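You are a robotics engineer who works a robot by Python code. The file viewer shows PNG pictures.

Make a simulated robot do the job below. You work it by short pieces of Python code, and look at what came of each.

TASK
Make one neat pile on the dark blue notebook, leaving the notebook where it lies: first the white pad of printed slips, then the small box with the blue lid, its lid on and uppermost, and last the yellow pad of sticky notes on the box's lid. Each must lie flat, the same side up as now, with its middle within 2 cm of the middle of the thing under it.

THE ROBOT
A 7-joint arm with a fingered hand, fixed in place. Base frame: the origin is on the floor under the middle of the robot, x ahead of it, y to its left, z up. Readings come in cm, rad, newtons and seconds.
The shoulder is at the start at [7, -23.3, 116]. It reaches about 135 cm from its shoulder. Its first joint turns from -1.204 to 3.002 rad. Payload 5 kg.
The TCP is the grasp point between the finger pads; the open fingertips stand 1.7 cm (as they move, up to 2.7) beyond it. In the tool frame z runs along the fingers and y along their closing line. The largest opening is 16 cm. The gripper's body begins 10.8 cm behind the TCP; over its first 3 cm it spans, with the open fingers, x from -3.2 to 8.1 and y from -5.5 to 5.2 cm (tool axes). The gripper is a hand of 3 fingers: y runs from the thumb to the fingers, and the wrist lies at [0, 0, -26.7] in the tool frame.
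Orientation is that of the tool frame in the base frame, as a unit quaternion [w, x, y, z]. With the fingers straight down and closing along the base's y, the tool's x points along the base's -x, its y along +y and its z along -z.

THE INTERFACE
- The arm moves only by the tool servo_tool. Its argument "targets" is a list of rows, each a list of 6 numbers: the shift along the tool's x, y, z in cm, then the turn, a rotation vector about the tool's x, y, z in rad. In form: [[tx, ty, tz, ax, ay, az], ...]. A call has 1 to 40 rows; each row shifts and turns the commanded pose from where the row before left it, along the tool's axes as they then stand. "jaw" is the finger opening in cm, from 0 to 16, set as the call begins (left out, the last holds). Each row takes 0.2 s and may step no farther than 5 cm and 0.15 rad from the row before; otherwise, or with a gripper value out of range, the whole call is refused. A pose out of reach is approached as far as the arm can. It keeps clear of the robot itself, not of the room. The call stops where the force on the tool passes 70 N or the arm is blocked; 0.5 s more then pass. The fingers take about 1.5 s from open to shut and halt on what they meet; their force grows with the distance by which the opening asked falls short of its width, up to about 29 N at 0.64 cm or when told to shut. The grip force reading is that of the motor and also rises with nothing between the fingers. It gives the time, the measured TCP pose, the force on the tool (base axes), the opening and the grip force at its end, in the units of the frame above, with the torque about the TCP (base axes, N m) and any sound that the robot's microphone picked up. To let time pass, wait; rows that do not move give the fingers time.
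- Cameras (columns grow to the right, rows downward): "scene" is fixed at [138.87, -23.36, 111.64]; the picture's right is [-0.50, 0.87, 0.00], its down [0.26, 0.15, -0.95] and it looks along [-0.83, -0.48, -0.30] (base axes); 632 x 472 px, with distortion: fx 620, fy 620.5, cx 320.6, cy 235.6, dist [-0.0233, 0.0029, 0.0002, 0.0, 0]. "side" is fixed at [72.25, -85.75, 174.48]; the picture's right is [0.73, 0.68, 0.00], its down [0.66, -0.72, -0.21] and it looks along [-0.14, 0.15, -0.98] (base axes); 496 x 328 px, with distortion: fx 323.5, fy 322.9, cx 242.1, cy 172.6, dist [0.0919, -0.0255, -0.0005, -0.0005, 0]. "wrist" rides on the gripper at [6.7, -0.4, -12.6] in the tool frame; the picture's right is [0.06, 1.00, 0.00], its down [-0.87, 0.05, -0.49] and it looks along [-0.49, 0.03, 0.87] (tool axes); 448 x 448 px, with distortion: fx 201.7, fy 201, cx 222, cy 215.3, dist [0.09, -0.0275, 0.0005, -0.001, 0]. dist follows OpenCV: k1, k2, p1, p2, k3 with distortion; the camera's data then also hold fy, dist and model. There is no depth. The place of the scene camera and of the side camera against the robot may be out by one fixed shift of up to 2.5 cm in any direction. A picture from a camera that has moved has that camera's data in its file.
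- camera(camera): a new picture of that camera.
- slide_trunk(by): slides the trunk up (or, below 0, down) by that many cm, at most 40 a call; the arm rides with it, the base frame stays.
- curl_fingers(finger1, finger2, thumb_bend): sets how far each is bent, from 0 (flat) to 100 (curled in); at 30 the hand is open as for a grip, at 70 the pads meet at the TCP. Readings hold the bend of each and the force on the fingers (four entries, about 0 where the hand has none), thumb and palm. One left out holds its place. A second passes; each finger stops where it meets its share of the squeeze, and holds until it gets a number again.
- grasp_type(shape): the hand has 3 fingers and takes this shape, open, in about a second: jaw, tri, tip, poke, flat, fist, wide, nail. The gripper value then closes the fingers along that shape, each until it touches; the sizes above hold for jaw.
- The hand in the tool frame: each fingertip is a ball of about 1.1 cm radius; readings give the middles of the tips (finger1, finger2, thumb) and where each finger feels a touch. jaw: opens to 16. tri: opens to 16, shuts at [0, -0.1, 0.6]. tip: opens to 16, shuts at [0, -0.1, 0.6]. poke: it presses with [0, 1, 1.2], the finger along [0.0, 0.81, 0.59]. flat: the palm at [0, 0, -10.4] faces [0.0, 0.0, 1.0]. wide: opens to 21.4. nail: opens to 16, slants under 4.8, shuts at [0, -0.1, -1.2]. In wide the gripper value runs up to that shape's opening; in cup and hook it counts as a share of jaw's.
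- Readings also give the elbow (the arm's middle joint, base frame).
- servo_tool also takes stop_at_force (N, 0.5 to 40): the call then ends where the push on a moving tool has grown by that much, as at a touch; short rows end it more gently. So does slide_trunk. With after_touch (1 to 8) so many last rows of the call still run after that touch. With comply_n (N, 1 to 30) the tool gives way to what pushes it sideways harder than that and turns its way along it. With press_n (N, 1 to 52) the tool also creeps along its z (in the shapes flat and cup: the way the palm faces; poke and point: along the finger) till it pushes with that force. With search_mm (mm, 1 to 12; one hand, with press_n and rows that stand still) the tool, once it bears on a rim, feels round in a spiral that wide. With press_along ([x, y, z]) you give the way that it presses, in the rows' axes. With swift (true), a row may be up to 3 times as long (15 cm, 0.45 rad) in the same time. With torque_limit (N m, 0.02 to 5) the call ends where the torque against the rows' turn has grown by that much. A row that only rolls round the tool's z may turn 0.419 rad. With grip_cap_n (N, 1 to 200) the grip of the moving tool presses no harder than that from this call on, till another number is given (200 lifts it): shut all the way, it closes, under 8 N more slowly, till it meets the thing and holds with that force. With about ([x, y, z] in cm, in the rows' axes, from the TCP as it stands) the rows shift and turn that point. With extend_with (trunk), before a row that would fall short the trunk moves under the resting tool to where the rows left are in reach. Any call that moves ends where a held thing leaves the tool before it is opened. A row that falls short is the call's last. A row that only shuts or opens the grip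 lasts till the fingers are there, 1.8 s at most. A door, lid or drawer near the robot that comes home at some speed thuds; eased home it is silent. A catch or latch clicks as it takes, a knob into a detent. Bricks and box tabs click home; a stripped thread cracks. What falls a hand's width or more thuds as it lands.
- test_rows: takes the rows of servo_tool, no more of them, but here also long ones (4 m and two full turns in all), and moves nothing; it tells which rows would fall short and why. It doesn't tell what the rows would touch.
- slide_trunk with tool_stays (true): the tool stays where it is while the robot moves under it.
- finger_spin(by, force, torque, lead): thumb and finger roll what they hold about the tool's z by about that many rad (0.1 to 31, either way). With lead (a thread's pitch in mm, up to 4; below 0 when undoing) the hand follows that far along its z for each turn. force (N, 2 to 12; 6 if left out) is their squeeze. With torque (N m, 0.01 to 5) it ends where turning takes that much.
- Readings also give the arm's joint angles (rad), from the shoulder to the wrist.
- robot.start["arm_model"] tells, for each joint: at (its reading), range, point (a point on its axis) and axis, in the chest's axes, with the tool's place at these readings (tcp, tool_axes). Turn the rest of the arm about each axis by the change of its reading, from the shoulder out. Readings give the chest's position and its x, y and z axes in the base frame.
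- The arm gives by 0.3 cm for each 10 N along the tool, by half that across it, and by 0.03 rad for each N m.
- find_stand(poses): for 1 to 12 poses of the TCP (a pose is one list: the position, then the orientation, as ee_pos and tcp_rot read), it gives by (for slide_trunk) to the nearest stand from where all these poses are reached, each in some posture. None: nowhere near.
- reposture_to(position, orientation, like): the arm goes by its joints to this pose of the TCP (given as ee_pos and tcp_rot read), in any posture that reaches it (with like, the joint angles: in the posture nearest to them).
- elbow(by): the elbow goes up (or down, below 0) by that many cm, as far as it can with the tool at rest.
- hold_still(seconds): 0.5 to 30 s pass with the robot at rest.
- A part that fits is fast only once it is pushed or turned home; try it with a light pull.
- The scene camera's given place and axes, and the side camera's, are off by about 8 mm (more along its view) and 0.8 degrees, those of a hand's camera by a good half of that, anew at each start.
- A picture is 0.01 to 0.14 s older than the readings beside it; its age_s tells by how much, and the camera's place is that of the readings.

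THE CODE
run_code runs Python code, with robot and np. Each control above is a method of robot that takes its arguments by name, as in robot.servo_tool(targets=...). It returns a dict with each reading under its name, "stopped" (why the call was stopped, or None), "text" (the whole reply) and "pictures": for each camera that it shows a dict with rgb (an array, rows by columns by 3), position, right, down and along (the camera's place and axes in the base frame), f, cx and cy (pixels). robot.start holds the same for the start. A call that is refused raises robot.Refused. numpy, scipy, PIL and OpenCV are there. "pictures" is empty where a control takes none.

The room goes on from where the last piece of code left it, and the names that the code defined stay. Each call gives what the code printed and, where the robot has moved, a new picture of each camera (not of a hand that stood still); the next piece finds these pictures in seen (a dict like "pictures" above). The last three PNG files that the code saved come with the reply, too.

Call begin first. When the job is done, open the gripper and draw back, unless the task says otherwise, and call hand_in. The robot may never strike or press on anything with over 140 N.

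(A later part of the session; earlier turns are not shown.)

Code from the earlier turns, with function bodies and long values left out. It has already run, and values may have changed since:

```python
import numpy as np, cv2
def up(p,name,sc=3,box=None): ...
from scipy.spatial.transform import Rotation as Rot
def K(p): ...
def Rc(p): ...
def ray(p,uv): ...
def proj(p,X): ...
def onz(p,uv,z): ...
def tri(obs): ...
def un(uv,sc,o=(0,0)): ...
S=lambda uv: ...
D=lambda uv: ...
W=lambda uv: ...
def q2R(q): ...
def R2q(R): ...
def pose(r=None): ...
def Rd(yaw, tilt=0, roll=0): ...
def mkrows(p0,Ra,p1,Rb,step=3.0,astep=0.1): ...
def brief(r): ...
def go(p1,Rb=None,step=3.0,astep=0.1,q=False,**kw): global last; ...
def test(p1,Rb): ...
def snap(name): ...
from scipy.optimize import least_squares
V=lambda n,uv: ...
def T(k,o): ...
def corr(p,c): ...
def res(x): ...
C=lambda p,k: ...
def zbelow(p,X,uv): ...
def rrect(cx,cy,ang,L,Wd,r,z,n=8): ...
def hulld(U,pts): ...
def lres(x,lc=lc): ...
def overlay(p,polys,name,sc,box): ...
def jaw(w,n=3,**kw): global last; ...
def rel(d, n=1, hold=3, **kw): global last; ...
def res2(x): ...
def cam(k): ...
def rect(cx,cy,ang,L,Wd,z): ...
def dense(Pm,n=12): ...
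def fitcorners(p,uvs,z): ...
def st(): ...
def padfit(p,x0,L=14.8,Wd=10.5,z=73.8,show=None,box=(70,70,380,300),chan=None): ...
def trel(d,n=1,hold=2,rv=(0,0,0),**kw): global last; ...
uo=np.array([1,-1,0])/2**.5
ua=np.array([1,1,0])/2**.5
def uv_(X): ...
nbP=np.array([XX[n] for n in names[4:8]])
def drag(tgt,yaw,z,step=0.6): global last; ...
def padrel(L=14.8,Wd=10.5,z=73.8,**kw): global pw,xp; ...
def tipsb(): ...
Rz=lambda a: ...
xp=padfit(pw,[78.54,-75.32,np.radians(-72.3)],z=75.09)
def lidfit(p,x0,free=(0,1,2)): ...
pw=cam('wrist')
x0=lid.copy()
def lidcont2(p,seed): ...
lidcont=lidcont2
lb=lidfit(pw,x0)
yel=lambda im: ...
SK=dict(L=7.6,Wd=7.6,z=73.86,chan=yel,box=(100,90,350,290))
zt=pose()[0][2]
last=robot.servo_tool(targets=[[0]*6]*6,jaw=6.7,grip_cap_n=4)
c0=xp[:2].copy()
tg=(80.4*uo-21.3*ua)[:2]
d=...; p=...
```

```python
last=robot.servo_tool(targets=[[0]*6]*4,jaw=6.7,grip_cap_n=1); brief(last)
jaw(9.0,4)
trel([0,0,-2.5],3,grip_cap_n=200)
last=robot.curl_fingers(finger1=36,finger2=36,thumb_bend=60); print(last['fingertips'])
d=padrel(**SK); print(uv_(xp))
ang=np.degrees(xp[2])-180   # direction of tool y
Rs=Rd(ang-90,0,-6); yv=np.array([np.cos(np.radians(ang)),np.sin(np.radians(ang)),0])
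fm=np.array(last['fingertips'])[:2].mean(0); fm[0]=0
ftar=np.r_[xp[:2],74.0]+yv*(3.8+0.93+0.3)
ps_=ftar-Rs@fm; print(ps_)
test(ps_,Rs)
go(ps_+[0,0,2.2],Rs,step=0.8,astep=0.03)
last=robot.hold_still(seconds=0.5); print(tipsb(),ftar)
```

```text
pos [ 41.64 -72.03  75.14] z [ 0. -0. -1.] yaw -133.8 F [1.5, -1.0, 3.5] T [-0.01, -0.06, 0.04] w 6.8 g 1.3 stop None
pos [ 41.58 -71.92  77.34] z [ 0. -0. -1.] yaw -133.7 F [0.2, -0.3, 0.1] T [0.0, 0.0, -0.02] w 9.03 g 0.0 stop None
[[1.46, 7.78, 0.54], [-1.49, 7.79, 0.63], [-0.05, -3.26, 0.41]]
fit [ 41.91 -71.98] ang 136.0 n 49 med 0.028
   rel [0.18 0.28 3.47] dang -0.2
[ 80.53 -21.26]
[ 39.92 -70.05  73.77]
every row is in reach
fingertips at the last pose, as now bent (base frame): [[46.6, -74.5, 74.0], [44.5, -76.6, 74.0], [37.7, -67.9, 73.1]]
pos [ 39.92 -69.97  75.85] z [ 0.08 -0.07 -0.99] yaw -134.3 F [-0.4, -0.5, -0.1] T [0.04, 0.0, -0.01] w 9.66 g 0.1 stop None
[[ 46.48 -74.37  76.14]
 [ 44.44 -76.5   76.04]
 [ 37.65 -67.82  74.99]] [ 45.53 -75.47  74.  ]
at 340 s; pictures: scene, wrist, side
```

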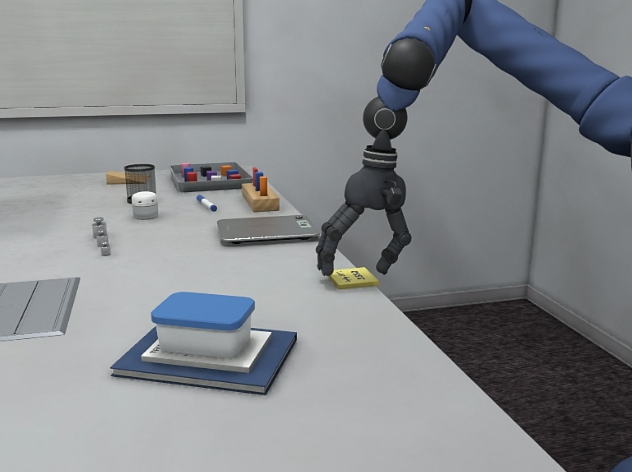

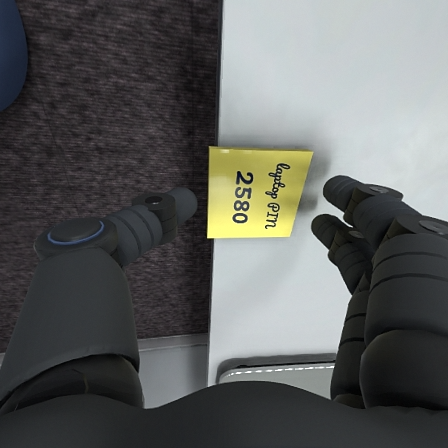

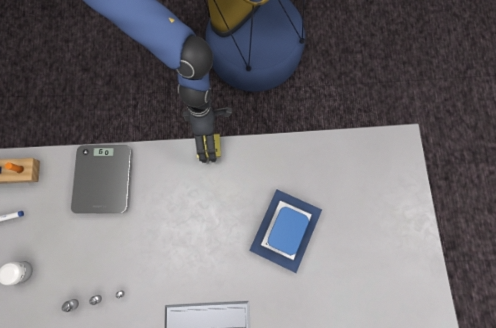

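```python
rel([0,0,-1.5],n=4,hold=1,stop_at_force=3)
if not last['stopped']:
    last=robot.servo_tool(targets=[[0]*6]*10,press_n=4,press_along=[float(x) for x in pose()[1].T@np.array([0,0,-1.])],grip_cap_n=4); brief(last); st(); print(tipsb())
    if np.abs(tipsb()[:2,2]-74.0).max()<0.25:
        last=robot.curl_fingers(thumb_bend=66); brief(last); st()
        last=robot.curl_fingers(thumb_bend=72); brief(last); st(); print(tipsb(),last['bend'])
up(cam('scene'),'b.png',8,(280,200,420,310)); up(cam('wrist'),'a.png',5,(130,110,380,290))
```

```text
pos [ 39.97 -70.01  74.52] z [ 0.08 -0.07 -0.99] yaw -134.3 F [0.9, 0.0, -0.2] T [0.02, 0.03, 0.01] w 9.66 g 0.2 stop None
    ff [0.0, 0.0, 0.1, 0.0, 0.0, 0.0] [[1.46, 7.78, 0.54], [-1.49, 7.79, 0.63], [-0.01, -3.18, 0.53]]
pos [ 39.96 -69.94  73.65] z [ 0.08 -0.08 -0.99] yaw -134.3 F [-0.4, 0.7, 3.5] T [-0.22, -0.2, 0.02] w 9.55 g 2.0 stop None
   F [-0.09, 0.4, 1.19] ff [2.4, 1.3, 0.1, 0.1, 0.1, 0.0] 
   tips [[1.5, 7.85, 0.56], [-1.57, 7.81, 0.66], [-0.03, -3.08, 0.39]] 
   touch [[1.42, 8.34, 1.74], [-1.74, 8.25, 1.59], None]
[[ 46.64 -74.35  73.99]
 [ 44.47 -76.53  73.88]
 [ 37.78 -67.86  72.91]]
pos [ 39.95 -69.94  73.66] z [ 0.08 -0.08 -0.99] yaw -134.1 F [0.1, 1.3, 4.1] T [-0.2, -0.28, 0.09] w 8.88 g 1.9 stop None
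   F [-0.05, 1.45, 3.55] ff [3.4, 0.4, 0.0, 0.0, 0.0, 0.1] 
   tips [[1.59, 7.96, 0.68], [-1.57, 7.81, 0.66], [0.08, -2.38, 0.58]] 
   touch [[1.36, 8.39, 1.66], [-1.48, 7.86, 1.61], None]
pos [ 39.93 -69.94  73.65] z [ 0.08 -0.08 -0.99] yaw -134.3 F [-0.1, 0.9, 2.7] T [-0.15, -0.23, 0.07] w 8.26 g 3.7 stop None
   F [-0.31, 1.5, 3.68] ff [3.8, 1.1, 0.0, 0.0, 1.8, 0.0] 
   tips [[1.59, 7.96, 0.68], [-1.57, 7.81, 0.66], [-0.01, -1.66, 0.48]] 
   touch [[1.36, 7.95, 1.33], [-1.59, 7.17, 0.91], [0.0, -0.69, 0.55]]
[[ 46.76 -74.37  73.88]
 [ 44.45 -76.53  73.87]
 [ 38.78 -68.83  72.99]] [36.0, 36.0, 68.0]
at 346 s; pictures: scene, wrist, side, b.png, a.png
```

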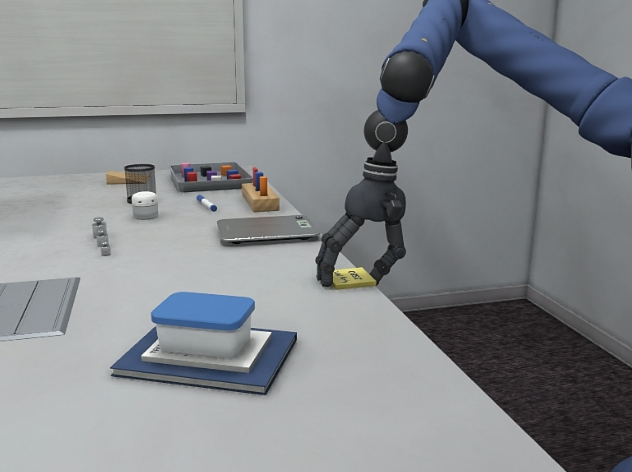

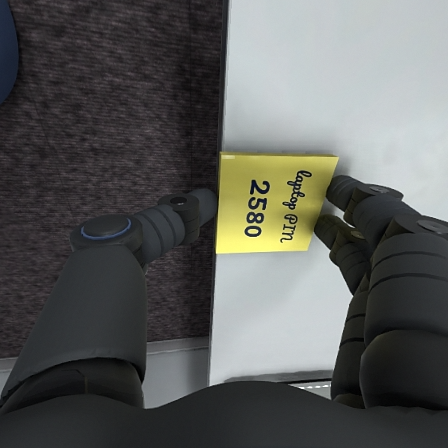

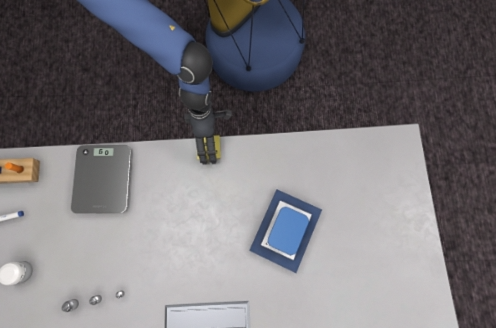

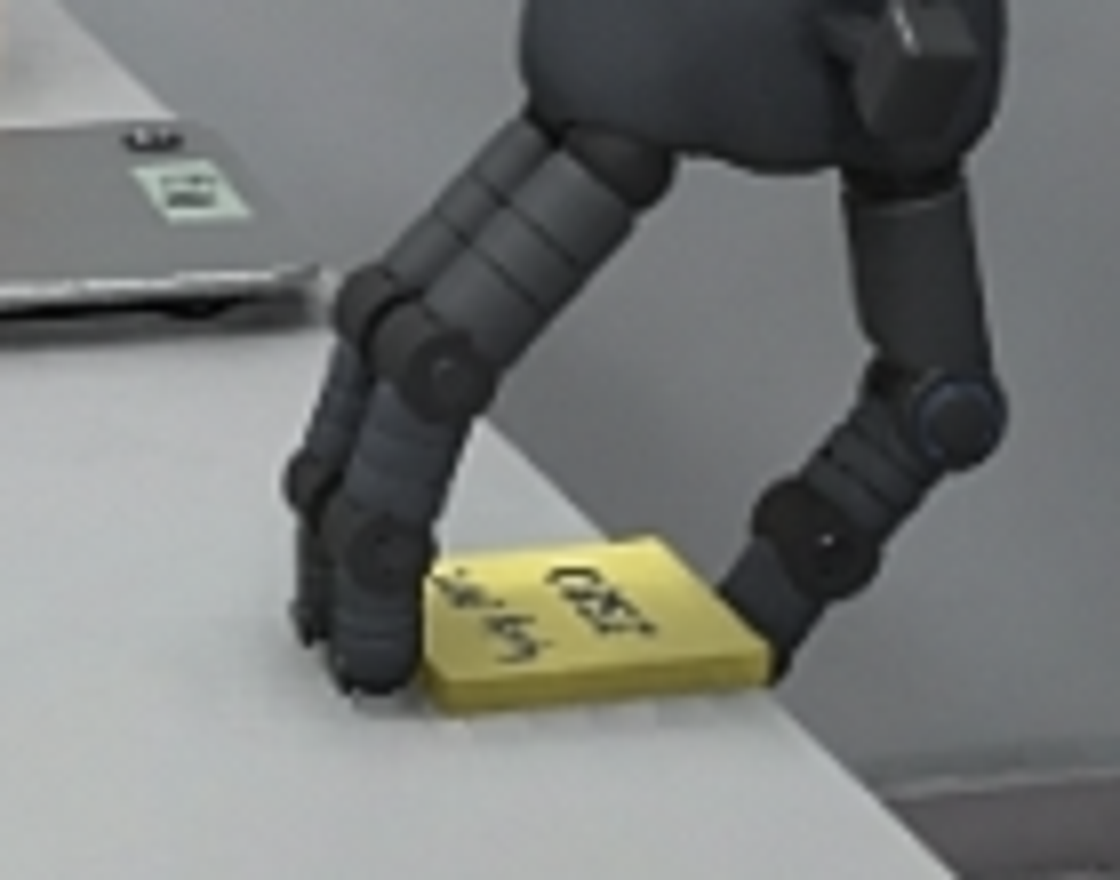

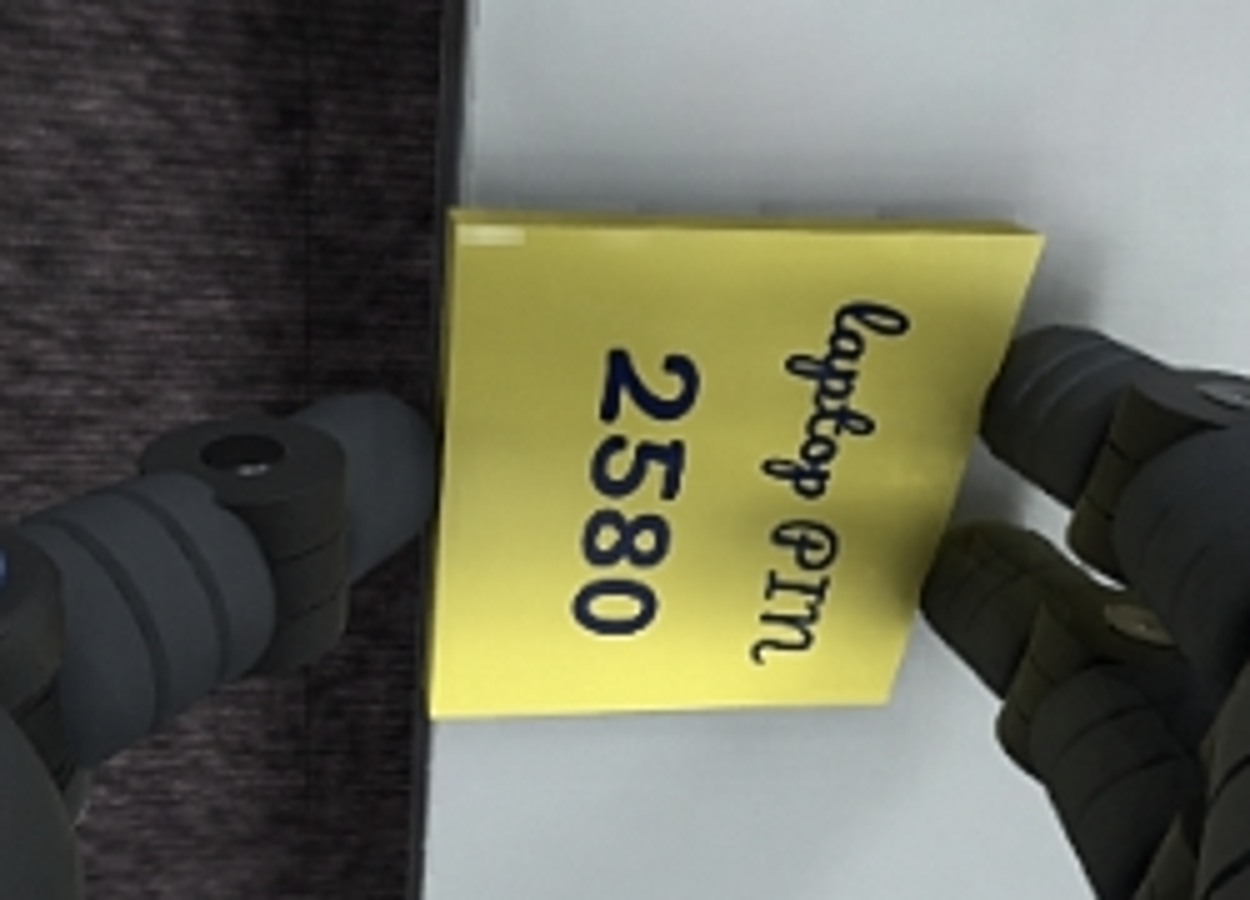

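```python
last=robot.servo_tool(targets=[[0]*6]*2,grip_cap_n=9); brief(last); st()
last=robot.curl_fingers(finger1=38,finger2=38,thumb_bend=71); brief(last); st(); print(tipsb(),last['bend'])
for i in range(5):
    rel([0,0,0.25],hold=2); st()
    if last['stopped'] or last['finger forces'][4]<1: break
up(cam('scene'),'b.png',8,(280,200,420,310)); up(cam('wrist'),'a.png',5,(130,110,380,290))
```

```text
pos [ 39.93 -69.94  73.63] z [ 0.08 -0.07 -0.99] yaw -134.3 F [-1.1, 1.5, 3.2] T [-0.19, -0.14, -0.01] w 8.26 g 3.6 stop None
   F [-0.62, 1.1, 2.76] ff [3.0, 1.5, 0.1, 0.0, 1.8, 0.1] 
   tips [[1.49, 8.02, 0.55], [-1.53, 8.01, 0.66], [-0.01, -1.66, 0.48]] 
   touch [[1.45, 8.03, 1.31], [-1.61, 7.5, 1.07], [0.02, -0.54, 0.56]]
pos [ 39.91 -69.92  73.61] z [ 0.08 -0.07 -0.99] yaw -134.3 F [-2.5, 3.2, 1.4] T [-0.14, -0.1, 0.02] w 8.05 g 7.1 stop None
   F [-0.54, 0.75, 3.27] ff [4.5, 3.3, 0.0, 0.0, 7.5, 0.0] 
   tips [[1.49, 8.02, 0.55], [-1.53, 8.08, 0.6], [0.03, -1.39, 0.63]] 
   touch [[1.52, 7.51, 0.83], [-1.64, 7.5, 0.87], [0.07, -0.48, 0.63]]
[[ 46.7  -74.46  73.93]
 [ 44.64 -76.67  73.88]
 [ 38.99 -68.98  72.83]] [35.0, 35.0, 70.0]
pos [ 39.97 -70.08  73.9 ] z [ 0.07 -0.07 -1.  ] yaw -134.3 F [-2.4, 2.6, -1.6] T [0.03, 0.06, -0.02] w 8.02 g 7.8 stop None
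    ff [3.5, 2.4, 0.1, 0.0, 9.4, 0.0] [[1.52, 7.95, 0.51], [-1.51, 8.14, 0.45], [0.01, -1.31, 0.6]]
   F [-2.97, 2.23, -1.22] ff [3.5, 2.4, 0.1, 0.0, 9.4, 0.0] 
   tips [[1.52, 7.95, 0.51], [-1.51, 8.14, 0.45], [0.01, -1.31, 0.6]] 
   touch [[1.46, 7.25, 0.48], [-1.48, 7.19, 0.53], [0.04, -0.51, 0.7]]
pos [ 39.79 -70.01  74.08] z [ 0.07 -0.07 -1.  ] yaw -134.3 F [-1.8, 1.6, 0.6] T [-0.01, 0.0, 0.01] w 8.01 g 7.4 stop None
    ff [3.8, 3.0, 0.0, 0.0, 9.0, 0.1] [[1.52, 8.05, 0.5], [-1.51, 8.14, 0.45], [-0.04, -1.29, 0.49]]
   F [-2.04, 1.61, -0.35] ff [3.8, 3.0, 0.0, 0.0, 9.0, 0.1] 
   tips [[1.52, 8.05, 0.5], [-1.51, 8.14, 0.45], [-0.04, -1.29, 0.49]] 
   touch [[1.5, 7.18, 0.5], [-1.52, 7.18, 0.55], [-0.06, -0.36, 0.68]]
pos [ 40.05 -70.07  74.4 ] z [ 0.07 -0.07 -0.99] yaw -134.3 F [-0.3, 0.8, 0.1] T [0.02, -0.01, 0.03] w 7.97 g 7.8 stop None
    ff [4.3, 3.2, 0.1, 0.0, 8.3, 0.0] [[1.52, 8.05, 0.5], [-1.49, 8.11, 0.45], [-0.01, -1.22, 0.54]]
   F [-0.12, 0.56, 0.26] ff [4.3, 3.2, 0.1, 0.0, 8.3, 0.0] 
   tips [[1.52, 8.05, 0.5], [-1.49, 8.11, 0.45], [-0.01, -1.22, 0.54]] 
   touch [[1.52, 7.31, 0.43], [-1.48, 7.35, 0.52], [-0.05, -0.43, 0.63]]
pos [ 39.89 -70.07  74.78] z [ 0.08 -0.07 -0.99] yaw -134.3 F [0.8, 0.1, 0.5] T [0.03, 0.01, -0.01] w 7.97 g 8.0 stop None
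    ff [4.6, 3.4, 0.0, 0.0, 7.9, 0.0] [[1.53, 8.13, 0.57], [-1.49, 8.11, 0.45], [-0.01, -1.22, 0.54]]
   F [-0.01, 0.18, -0.1] ff [4.6, 3.4, 0.0, 0.0, 7.9, 0.0] 
   tips [[1.53, 8.13, 0.57], [-1.49, 8.11, 0.45], [-0.01, -1.22, 0.54]] 
   touch [[1.51, 7.3, 0.52], [-1.55, 7.3, 0.5], [0.04, -0.29, 0.53]]
pos [ 39.95 -70.    74.89] z [ 0.08 -0.07 -0.99] yaw -134.3 F [-0.2, 0.9, 0.3] T [0.0, 0.04, 0.01] w 7.97 g 7.7 stop None
    ff [4.5, 3.4, 0.0, 0.1, 7.9, 0.0] [[1.53, 8.13, 0.57], [-1.49, 8.11, 0.45], [-0.01, -1.22, 0.54]]
   F [-0.19, -0.03, -0.22] ff [4.5, 3.4, 0.0, 0.1, 7.9, 0.0] 
   tips [[1.53, 8.13, 0.57], [-1.49, 8.11, 0.45], [-0.01, -1.22, 0.54]] 
   touch [[1.51, 7.31, 0.42], [-1.46, 7.3, 0.45], [0.01, -0.32, 0.46]]
at 352 s; pictures: scene, wrist, side, b.png, a.png
```

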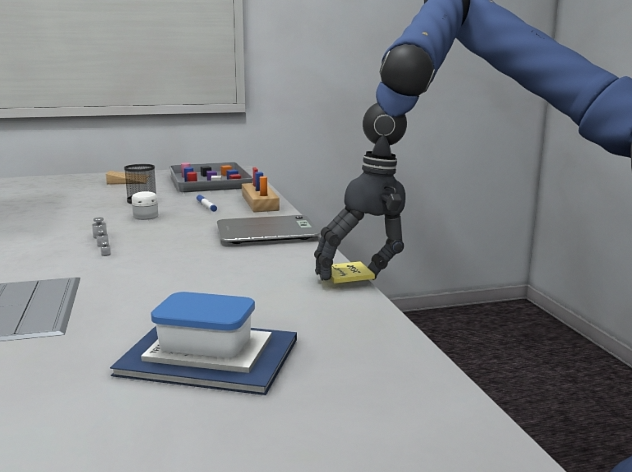

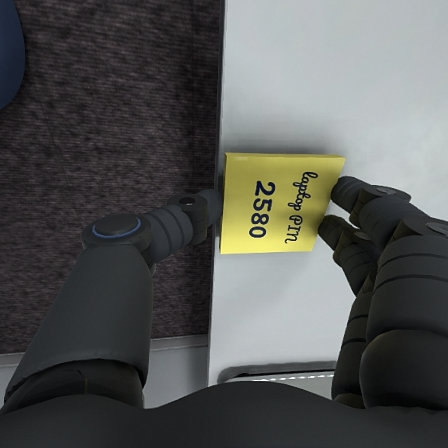

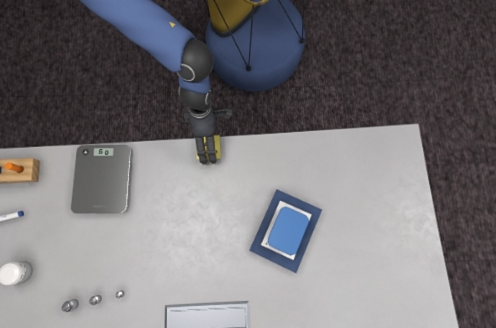

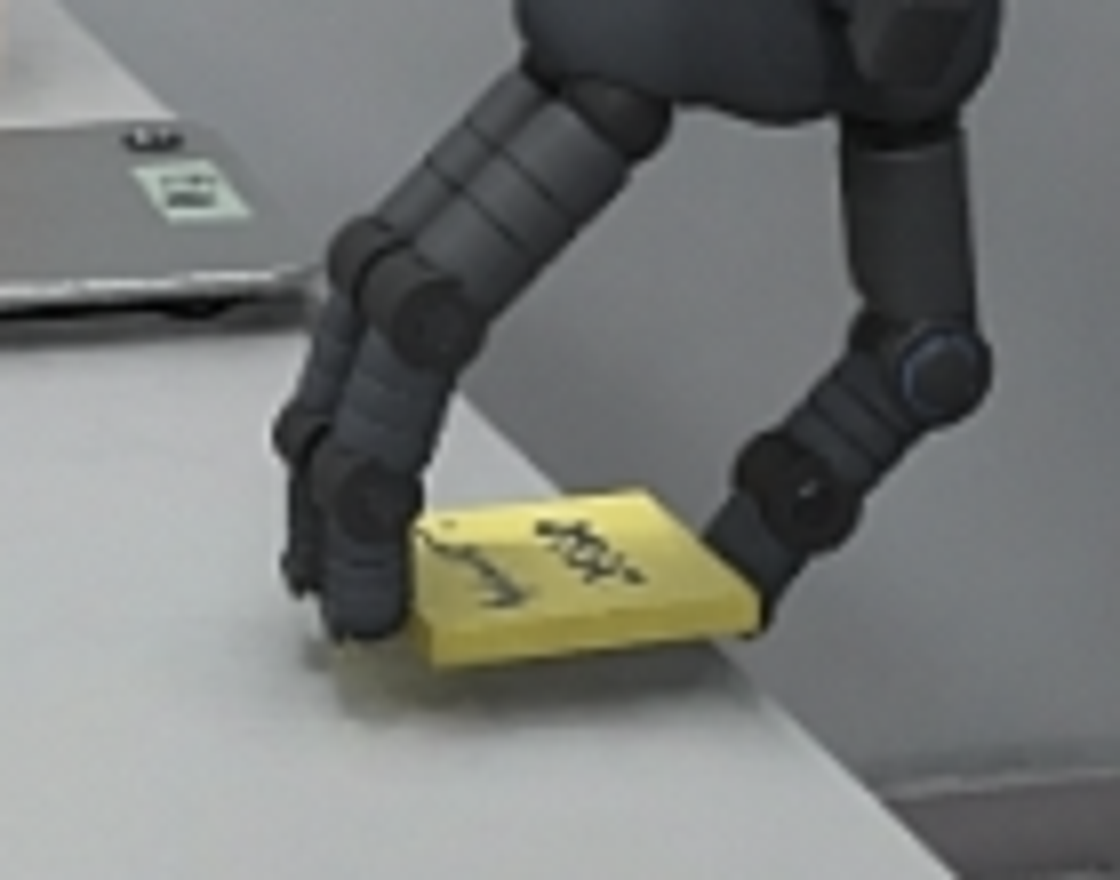

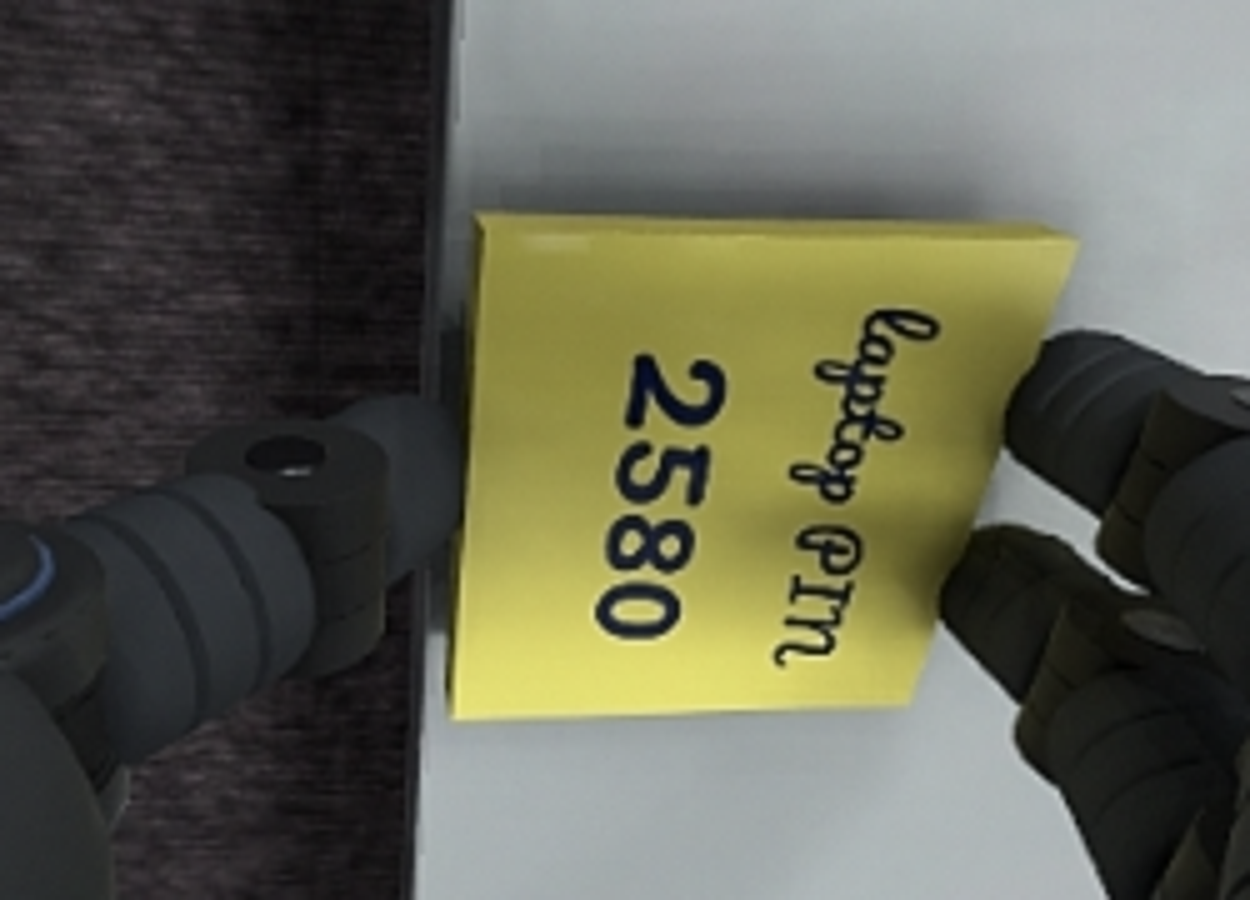

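```python
pw=cam('wrist'); pg,Rg=pose()
uvs=np.array([un(u,5,(130,110)) for u in [(484,236),(1078,240),(910,706),(456,719)]])
def sq(x):
    Rr=Rot.from_rotvec(x[3:]).as_matrix()
    return x[:3]+np.array([[3.8,-3.8,0],[3.8,3.8,0],[-3.8,3.8,0],[-3.8,-3.8,0]])@Rr.T
o=least_squares(lambda x:(proj(pw,sq(x)@Rg.T+pg)-uvs).ravel(),[0,3.5,0,0.1,0,0]); stx=o.x
print(stx[:3],np.degrees(stx[3:]),np.abs(o.fun).max()); print(sq(stx)@Rg.T+pg)
rel([0,0,1.3],n=3,hold=0); 
rel(uo*7,n=7,hold=2); st()
last=robot.hold_still(seconds=3); brief(last); st()
up(cam('wrist'),'a.png',5,(130,110,380,290))
```

```text
[-0.21  3.68  0.15] [ 5.89  0.49 -0.5 ] 0.2554070678460221
[[ 42.32 -67.34  75.16]
 [ 47.81 -72.6   75.16]
 [ 42.56 -78.09  75.06]
 [ 37.07 -72.84  75.07]]
pos [ 39.95 -70.    76.14] z [ 0.08 -0.07 -0.99] yaw -134.3 F [0.2, 0.6, 0.4] T [-0.01, -0.01, 0.02] w 7.97 g 7.9 stop None
    ff [4.5, 3.4, 0.1, 0.1, 7.8, 0.0] [[1.53, 8.13, 0.57], [-1.49, 8.11, 0.45], [-0.01, -1.22, 0.54]]
pos [ 44.88 -74.87  76.08] z [ 0.07 -0.07 -1.  ] yaw -134.2 F [0.7, -0.3, -0.4] T [0.01, 0.0, 0.01] w 7.97 g 6.9 stop None
    ff [4.6, 3.4, 0.0, 0.0, 7.8, 0.0] [[1.53, 8.13, 0.57], [-1.49, 8.11, 0.45], [-0.01, -1.22, 0.54]]
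   F [0.62, 0.43, -0.29] ff [4.6, 3.4, 0.0, 0.0, 7.8, 0.0] 
   tips [[1.53, 8.13, 0.57], [-1.49, 8.11, 0.45], [-0.01, -1.22, 0.54]] 
   touch [[1.47, 7.26, 0.53], [-1.48, 7.34, 0.52], [0.04, -0.36, 0.49]]
pos [ 44.89 -74.88  76.07] z [ 0.07 -0.07 -1.  ] yaw -134.2 F [0.0, -0.1, 0.1] T [-0.02, 0.02, 0.0] w 7.97 g 8.0 stop None
   F [-0.06, 0.04, -0.26] ff [4.5, 3.4, 0.1, 0.0, 7.8, 0.0] 
   tips [[1.53, 8.13, 0.57], [-1.49, 8.11, 0.45], [-0.01, -1.22, 0.54]] 
   touch [[1.47, 7.3, 0.57], [-1.43, 7.32, 0.55], [-0.04, -0.29, 0.52]]
at 358 s; pictures: scene, wrist, side, a.png
```

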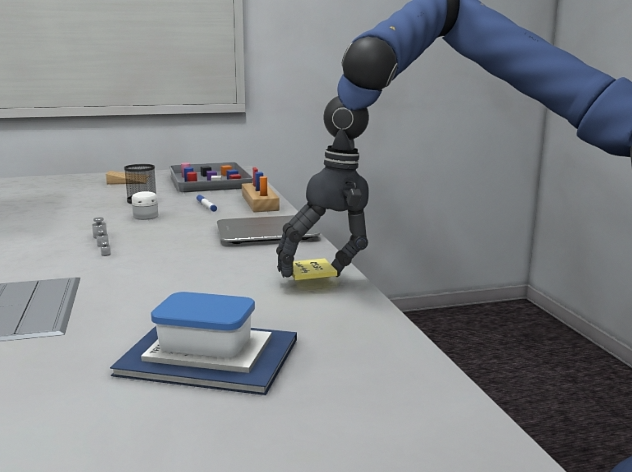

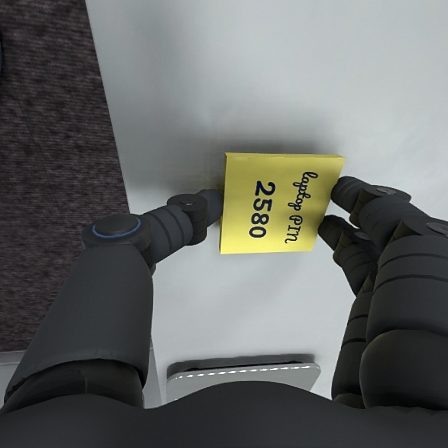

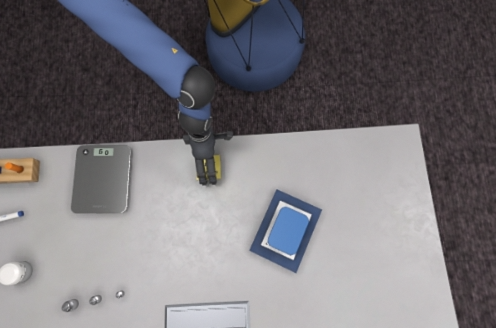

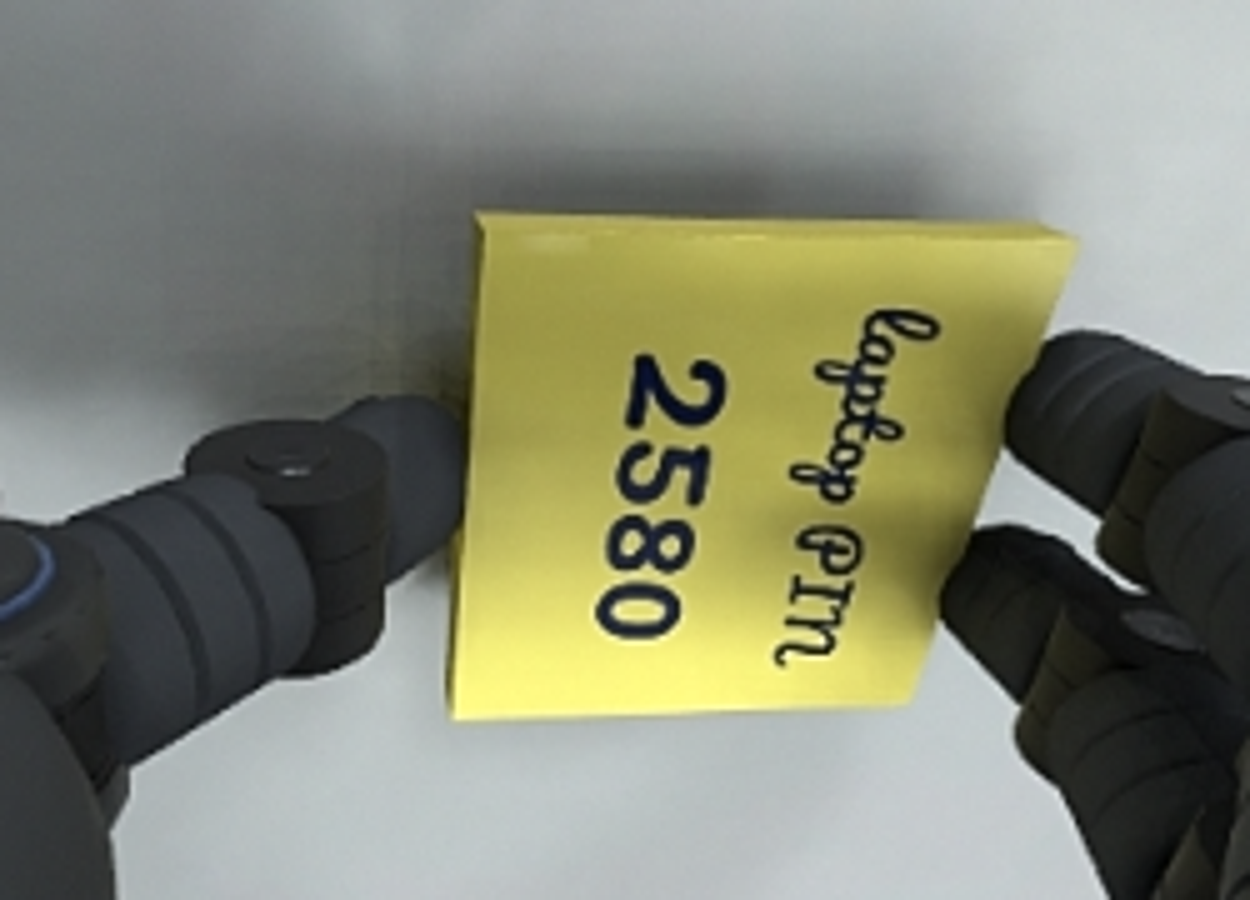

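```python
p,R=pose()
Rs2=Rz(61.7)@Rg
yv=np.array([np.cos(np.radians(17.9)),np.sin(np.radians(17.9)),0])
stc=np.array([-0.21,3.58,0.15])
lidc=np.array([78.56,-75.56,80.6])
pt=lidc-0.72*yv+[0,0,0.9]-Rs2@stc; print(pt)
test(pt+[0,0,3],Rs2)
go([57,-81,77.5],Rs2,step=1.0,astep=0.05); st()
if not last['stopped'] and last['finger forces'][4]>5:
    go([62,-80.5,pt[2]+3.2],Rs2,step=1.0); 
if not last['stopped'] and last['finger forces'][4]>5:
    go(pt+[0,0,3.2],Rs2,step=1.0)
    last=robot.hold_still(seconds=0.6); brief(last); st()
p,R=pose(); print('sticky',p+R@stc, tipsb())
pw=cam('wrist'); overlay(pw,[dense(rrect(*lb[:7]),3),dense(nbP)],'a.png',3,(60,20,420,330))
up(cam('scene'),'b.png',6,(110,220,310,390))
```

```text
[ 74.4  -76.65  81.29]
every row is in reach
fingertips at the last pose, as now bent (base frame): [[81.7, -72.8, 84.7], [82.6, -75.7, 84.7], [73.3, -77.1, 83.8]]
pos [ 56.85 -81.07  77.67] z [ 0.1   0.03 -0.99] yaw -72.3 F [0.2, -0.3, 0.4] T [0.01, -0.01, 0.01] w 7.97 g 8.1 stop None
   F None ff [4.5, 3.3, 0.0, 0.0, 7.8, 0.0] 
   tips [[1.53, 8.13, 0.57], [-1.49, 8.11, 0.45], [-0.01, -1.22, 0.54]] 
   touch [[1.5, 7.32, 0.59], [-1.46, 7.33, 0.55], [0.01, -0.24, 0.52]]
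pos [ 62.23 -80.3   84.56] z [ 0.1   0.04 -0.99] yaw -72.6 F [0.2, -0.5, -0.1] T [0.01, 0.06, 0.02] w 7.97 g 8.3 stop None
pos [ 74.21 -76.82  84.21] z [ 0.09  0.03 -1.  ] yaw -72.6 F [0.1, -0.5, -0.1] T [-0.01, 0.03, -0.03] w 7.96 g 7.7 stop None
pos [ 74.29 -76.9   84.28] z [ 0.1   0.03 -0.99] yaw -72.6 F [-0.2, 0.2, -0.8] T [-0.05, -0.01, 0.0] w 7.96 g 7.6 stop None
   F [0.04, -0.24, -0.57] ff [4.5, 3.4, 0.1, 0.0, 7.8, 0.0] 
   tips [[1.53, 8.13, 0.57], [-1.49, 8.11, 0.45], [-0.01, -1.22, 0.54]] 
   touch [[1.53, 7.29, 0.56], [-1.58, 7.34, 0.53], [0.0, -0.29, 0.53]]
sticky [ 77.77 -76.03  84.5 ] [[ 81.6  -73.    84.56]
 [ 82.48 -75.89  84.67]
 [ 73.19 -77.25  83.62]]
at 368 s; pictures: scene, wrist, side, a.png, b.png
```

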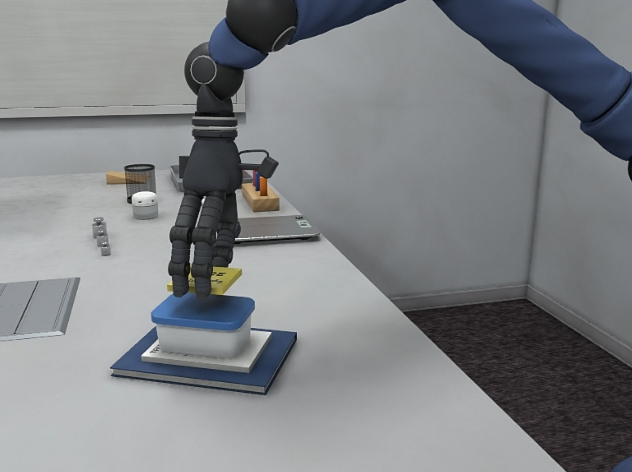

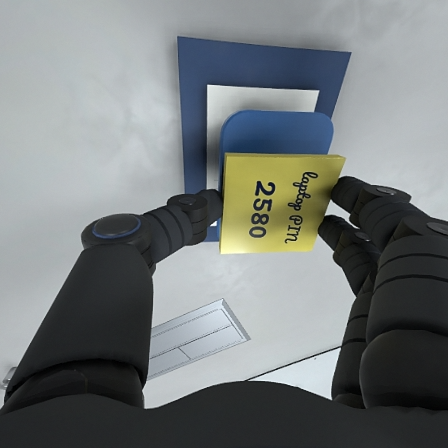

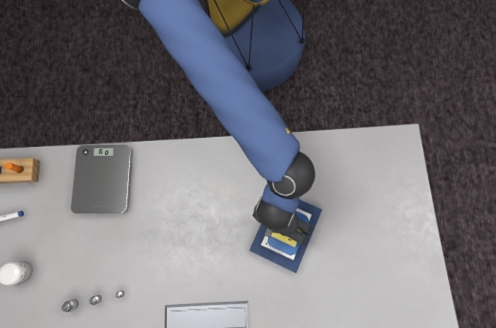

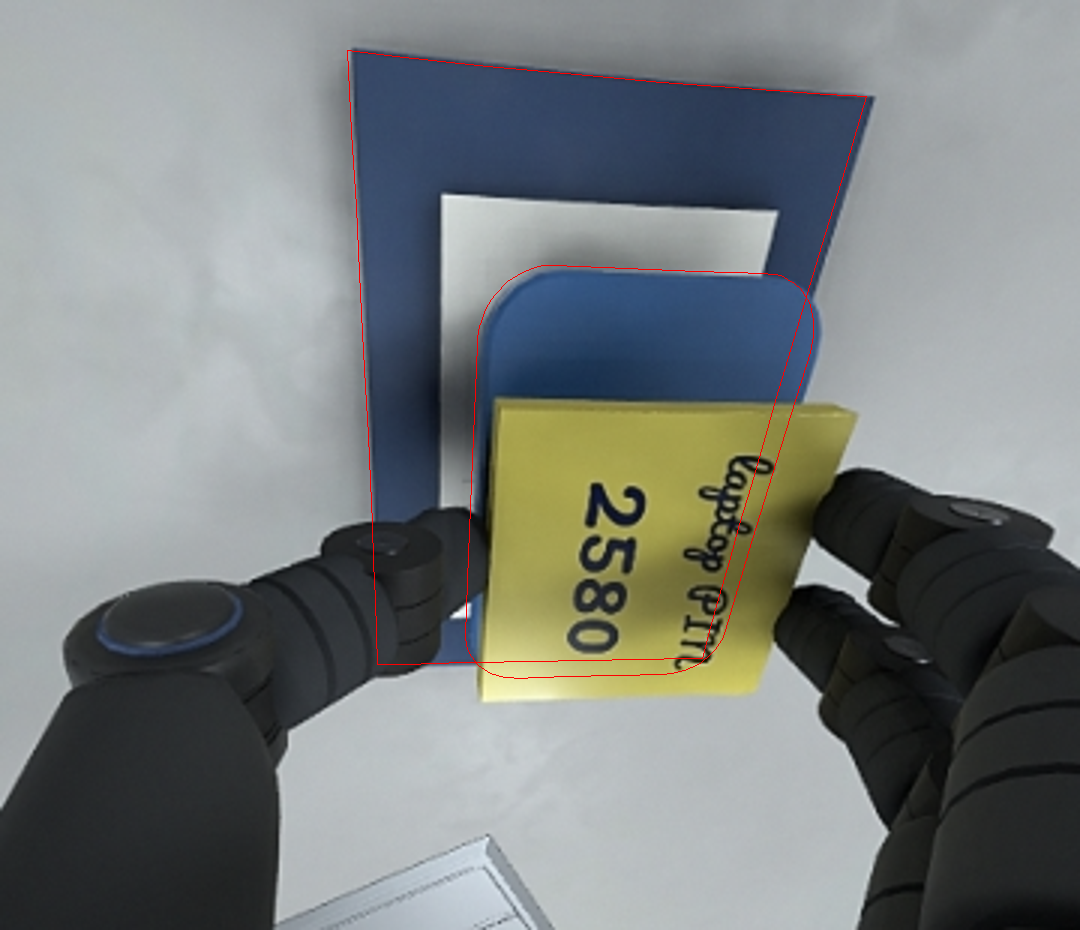

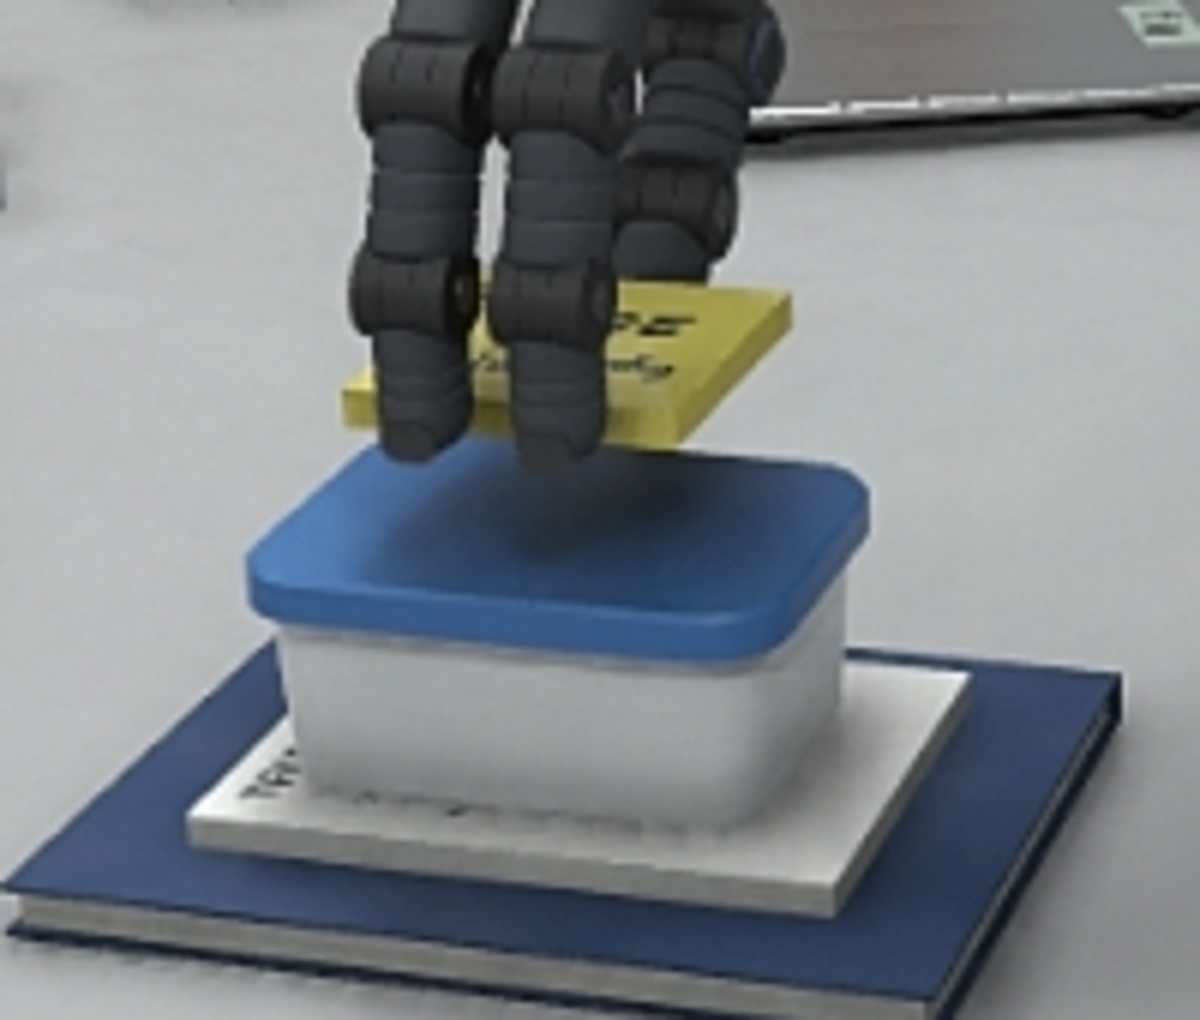

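```python
rel([0.08,0.15,-1.9],n=4,hold=2,stop_at_force=3); p,R=pose(); print('sticky',p+R@stc)
t=R.T@np.array([0,0,-0.11])
last=robot.servo_tool(targets=[[float(x) for x in t]+[0,0,0]]*14,stop_at_force=2.2); brief(last); st()
p,R=pose(); print('sticky',p+R@stc,tipsb())
up(cam('scene'),'b.png',6,(110,220,310,390))
```

```text
pos [ 74.28 -76.61  82.51] z [ 0.1   0.03 -0.99] yaw -72.6 F [0.4, -0.2, -0.5] T [0.01, 0.02, 0.03] w 7.96 g 8.6 stop None
    ff [4.5, 3.4, 0.0, 0.0, 7.9, 0.0] [[1.53, 8.13, 0.57], [-1.49, 8.11, 0.45], [-0.01, -1.22, 0.54]]
sticky [ 77.76 -75.74  82.73]
pos [ 74.56 -76.63  81.2 ] z [ 0.1   0.03 -0.99] yaw -72.6 F [0.0, 0.1, 0.1] T [-0.02, -0.1, 0.01] w 7.96 g 8.0 stop stopped in row 14: the force on the tool changed by as much as was asked; the commanded pose now lies on the row's line, as far along as the tool got
   F None ff [4.9, 3.6, 0.1, 0.0, 7.8, 0.1] 
   tips [[1.53, 8.13, 0.57], [-1.49, 8.11, 0.45], [-0.01, -1.22, 0.54]] 
   touch [[1.52, 7.35, 0.49], [-1.41, 7.53, 0.66], [0.06, -0.38, 0.47]]
sticky [ 78.03 -75.76  81.43] [[ 81.87 -72.73  81.49]
 [ 82.75 -75.62  81.6 ]
 [ 73.46 -76.98  80.54]]
at 373 s; pictures: scene, wrist, side, b.png
```

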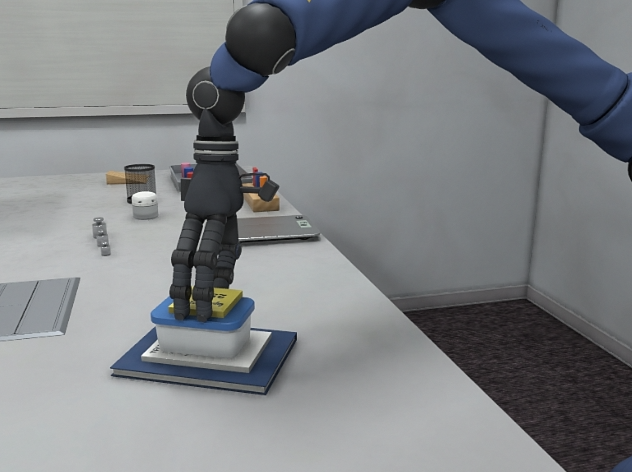

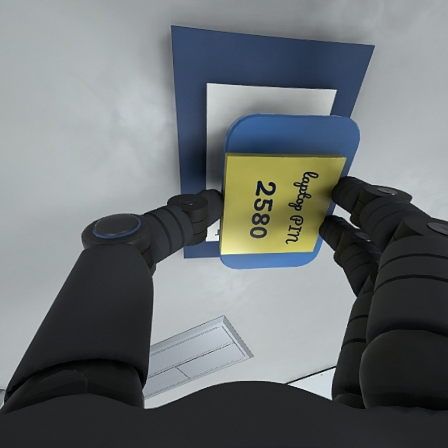

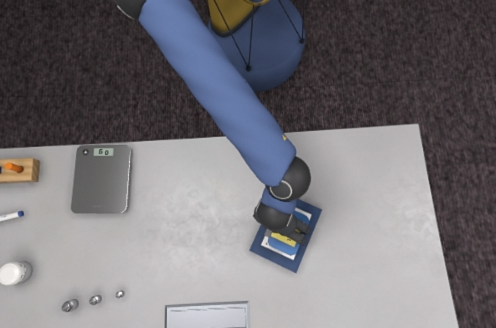

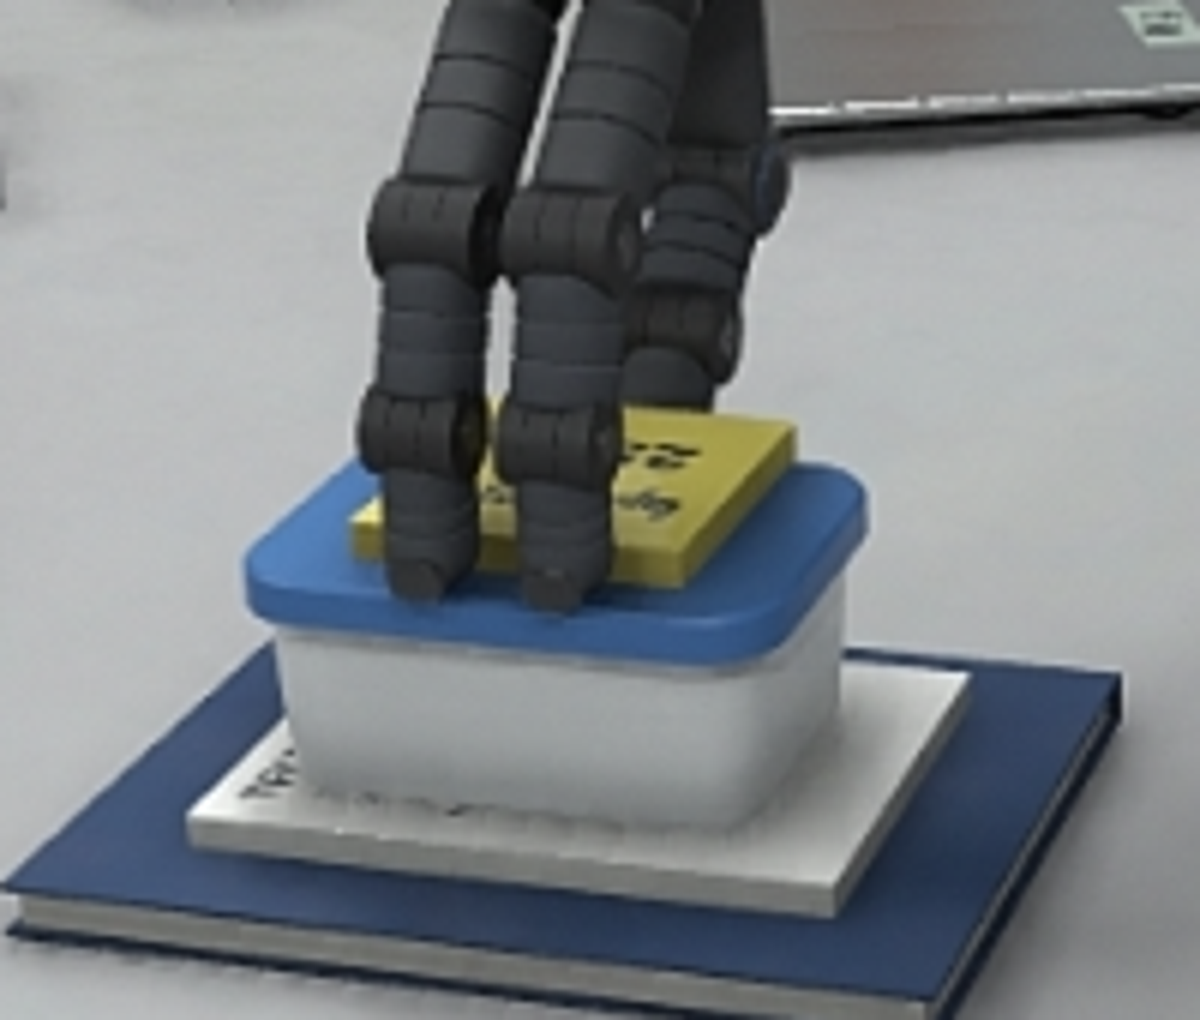

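```python
last=robot.curl_fingers(thumb_bend=66); brief(last); st()
last=robot.curl_fingers(thumb_bend=60); brief(last); st()
rel([0.2,0.06,0.5],n=2)
last=robot.curl_fingers(finger1=31,finger2=31,thumb_bend=55); st()
rel([0,0,4],n=4)
last=robot.grasp_type(shape='jaw')
go([78.5,-75.5,87],Rd(-72.1),step=1.5,astep=0.05)
last=robot.hold_still(seconds=0.6)
pw=cam('wrist')
xs=padfit(pw,[78.0,-75.75,np.radians(17.9)],7.6,7.6,81.5,chan=yel)
lb2=lidfit(pw,lb)
overlay(pw,[dense(rrect(*lb2[:7]),3),dense(nbP),dense(rect(*xs,7.6,7.6,81.5))],'a.png',4,(110,40,340,270))
up(cam('scene'),'b.png',6,(110,240,310,400))
```

```text
pos [ 74.57 -76.63  81.19] z [ 0.1   0.03 -0.99] yaw -72.6 F [0.2, -0.2, -0.2] T [0.03, -0.1, 0.01] w 8.77 g 0.3 stop None
   F [0.16, 0.08, 1.05] ff [0.3, 0.6, 0.1, 0.0, 0.0, 0.1] 
   tips [[1.53, 8.13, 0.57], [-1.49, 8.11, 0.45], [0.0, -1.98, 0.5]] 
   touch [[1.55, 7.87, 1.14], [-1.44, 8.13, 1.53], None]
pos [ 74.56 -76.63  81.19] z [ 0.1   0.03 -0.99] yaw -72.6 F [0.7, -0.4, 0.5] T [0.0, -0.09, 0.02] w 9.89 g 0.3 stop None
   F [0.07, -0.16, 0.7] ff [0.4, 0.5, 0.0, 0.0, 0.0, 0.0] 
   tips [[1.53, 8.13, 0.57], [-1.49, 8.11, 0.45], [-0.01, -3.09, 0.5]] 
   touch [[1.43, 7.84, 1.23], [-1.49, 8.12, 1.54], None]
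pos [ 74.58 -76.72  81.57] z [ 0.1   0.03 -0.99] yaw -72.6 F [-0.3, 0.4, -0.1] T [0.0, 0.01, -0.02] w 9.79 g 0.2 stop stopped in row 3: the held thing left the tool; the commanded pose is now the measured one
    ff [0.0, 0.0, 0.1, 0.0, 0.1, 0.0] [[1.53, 8.13, 0.57], [-1.49, 8.11, 0.45], [-0.04, -2.97, 0.43]]
   F [-0.11, 0.17, 0.39] ff [0.3, 0.1, 0.1, 0.0, 0.1, 0.0] 
   tips [[1.48, 8.05, 0.81], [-1.5, 8.32, 0.69], [0.07, -3.98, 0.33]] 
   touch None
pos [ 74.5  -76.71  85.39] z [ 0.1   0.03 -0.99] yaw -72.6 F [0.5, 0.0, -0.2] T [0.01, 0.0, 0.01] w 11.17 g 0.1 stop None
    ff [0.0, 0.1, 0.0, 0.0, 0.0, 0.0] [[1.39, 8.84, 0.67], [-1.45, 8.93, 0.53], [0.06, -3.76, 0.3]]
pos [ 78.77 -75.35  87.12] z [ 0.  0. -1.] yaw -71.9 F [0.1, 0.6, -0.8] T [0.01, -0.01, 0.0] w 15.93 g 0.0 stop None
fit [ 77.52 -75.79] ang 18.0 n 56 med 0.024
lid [ 69.79 -53.96] ang 922.2 z 80.63 med 61.13
at 382 s; pictures: scene, wrist, side, a.png, b.png
```

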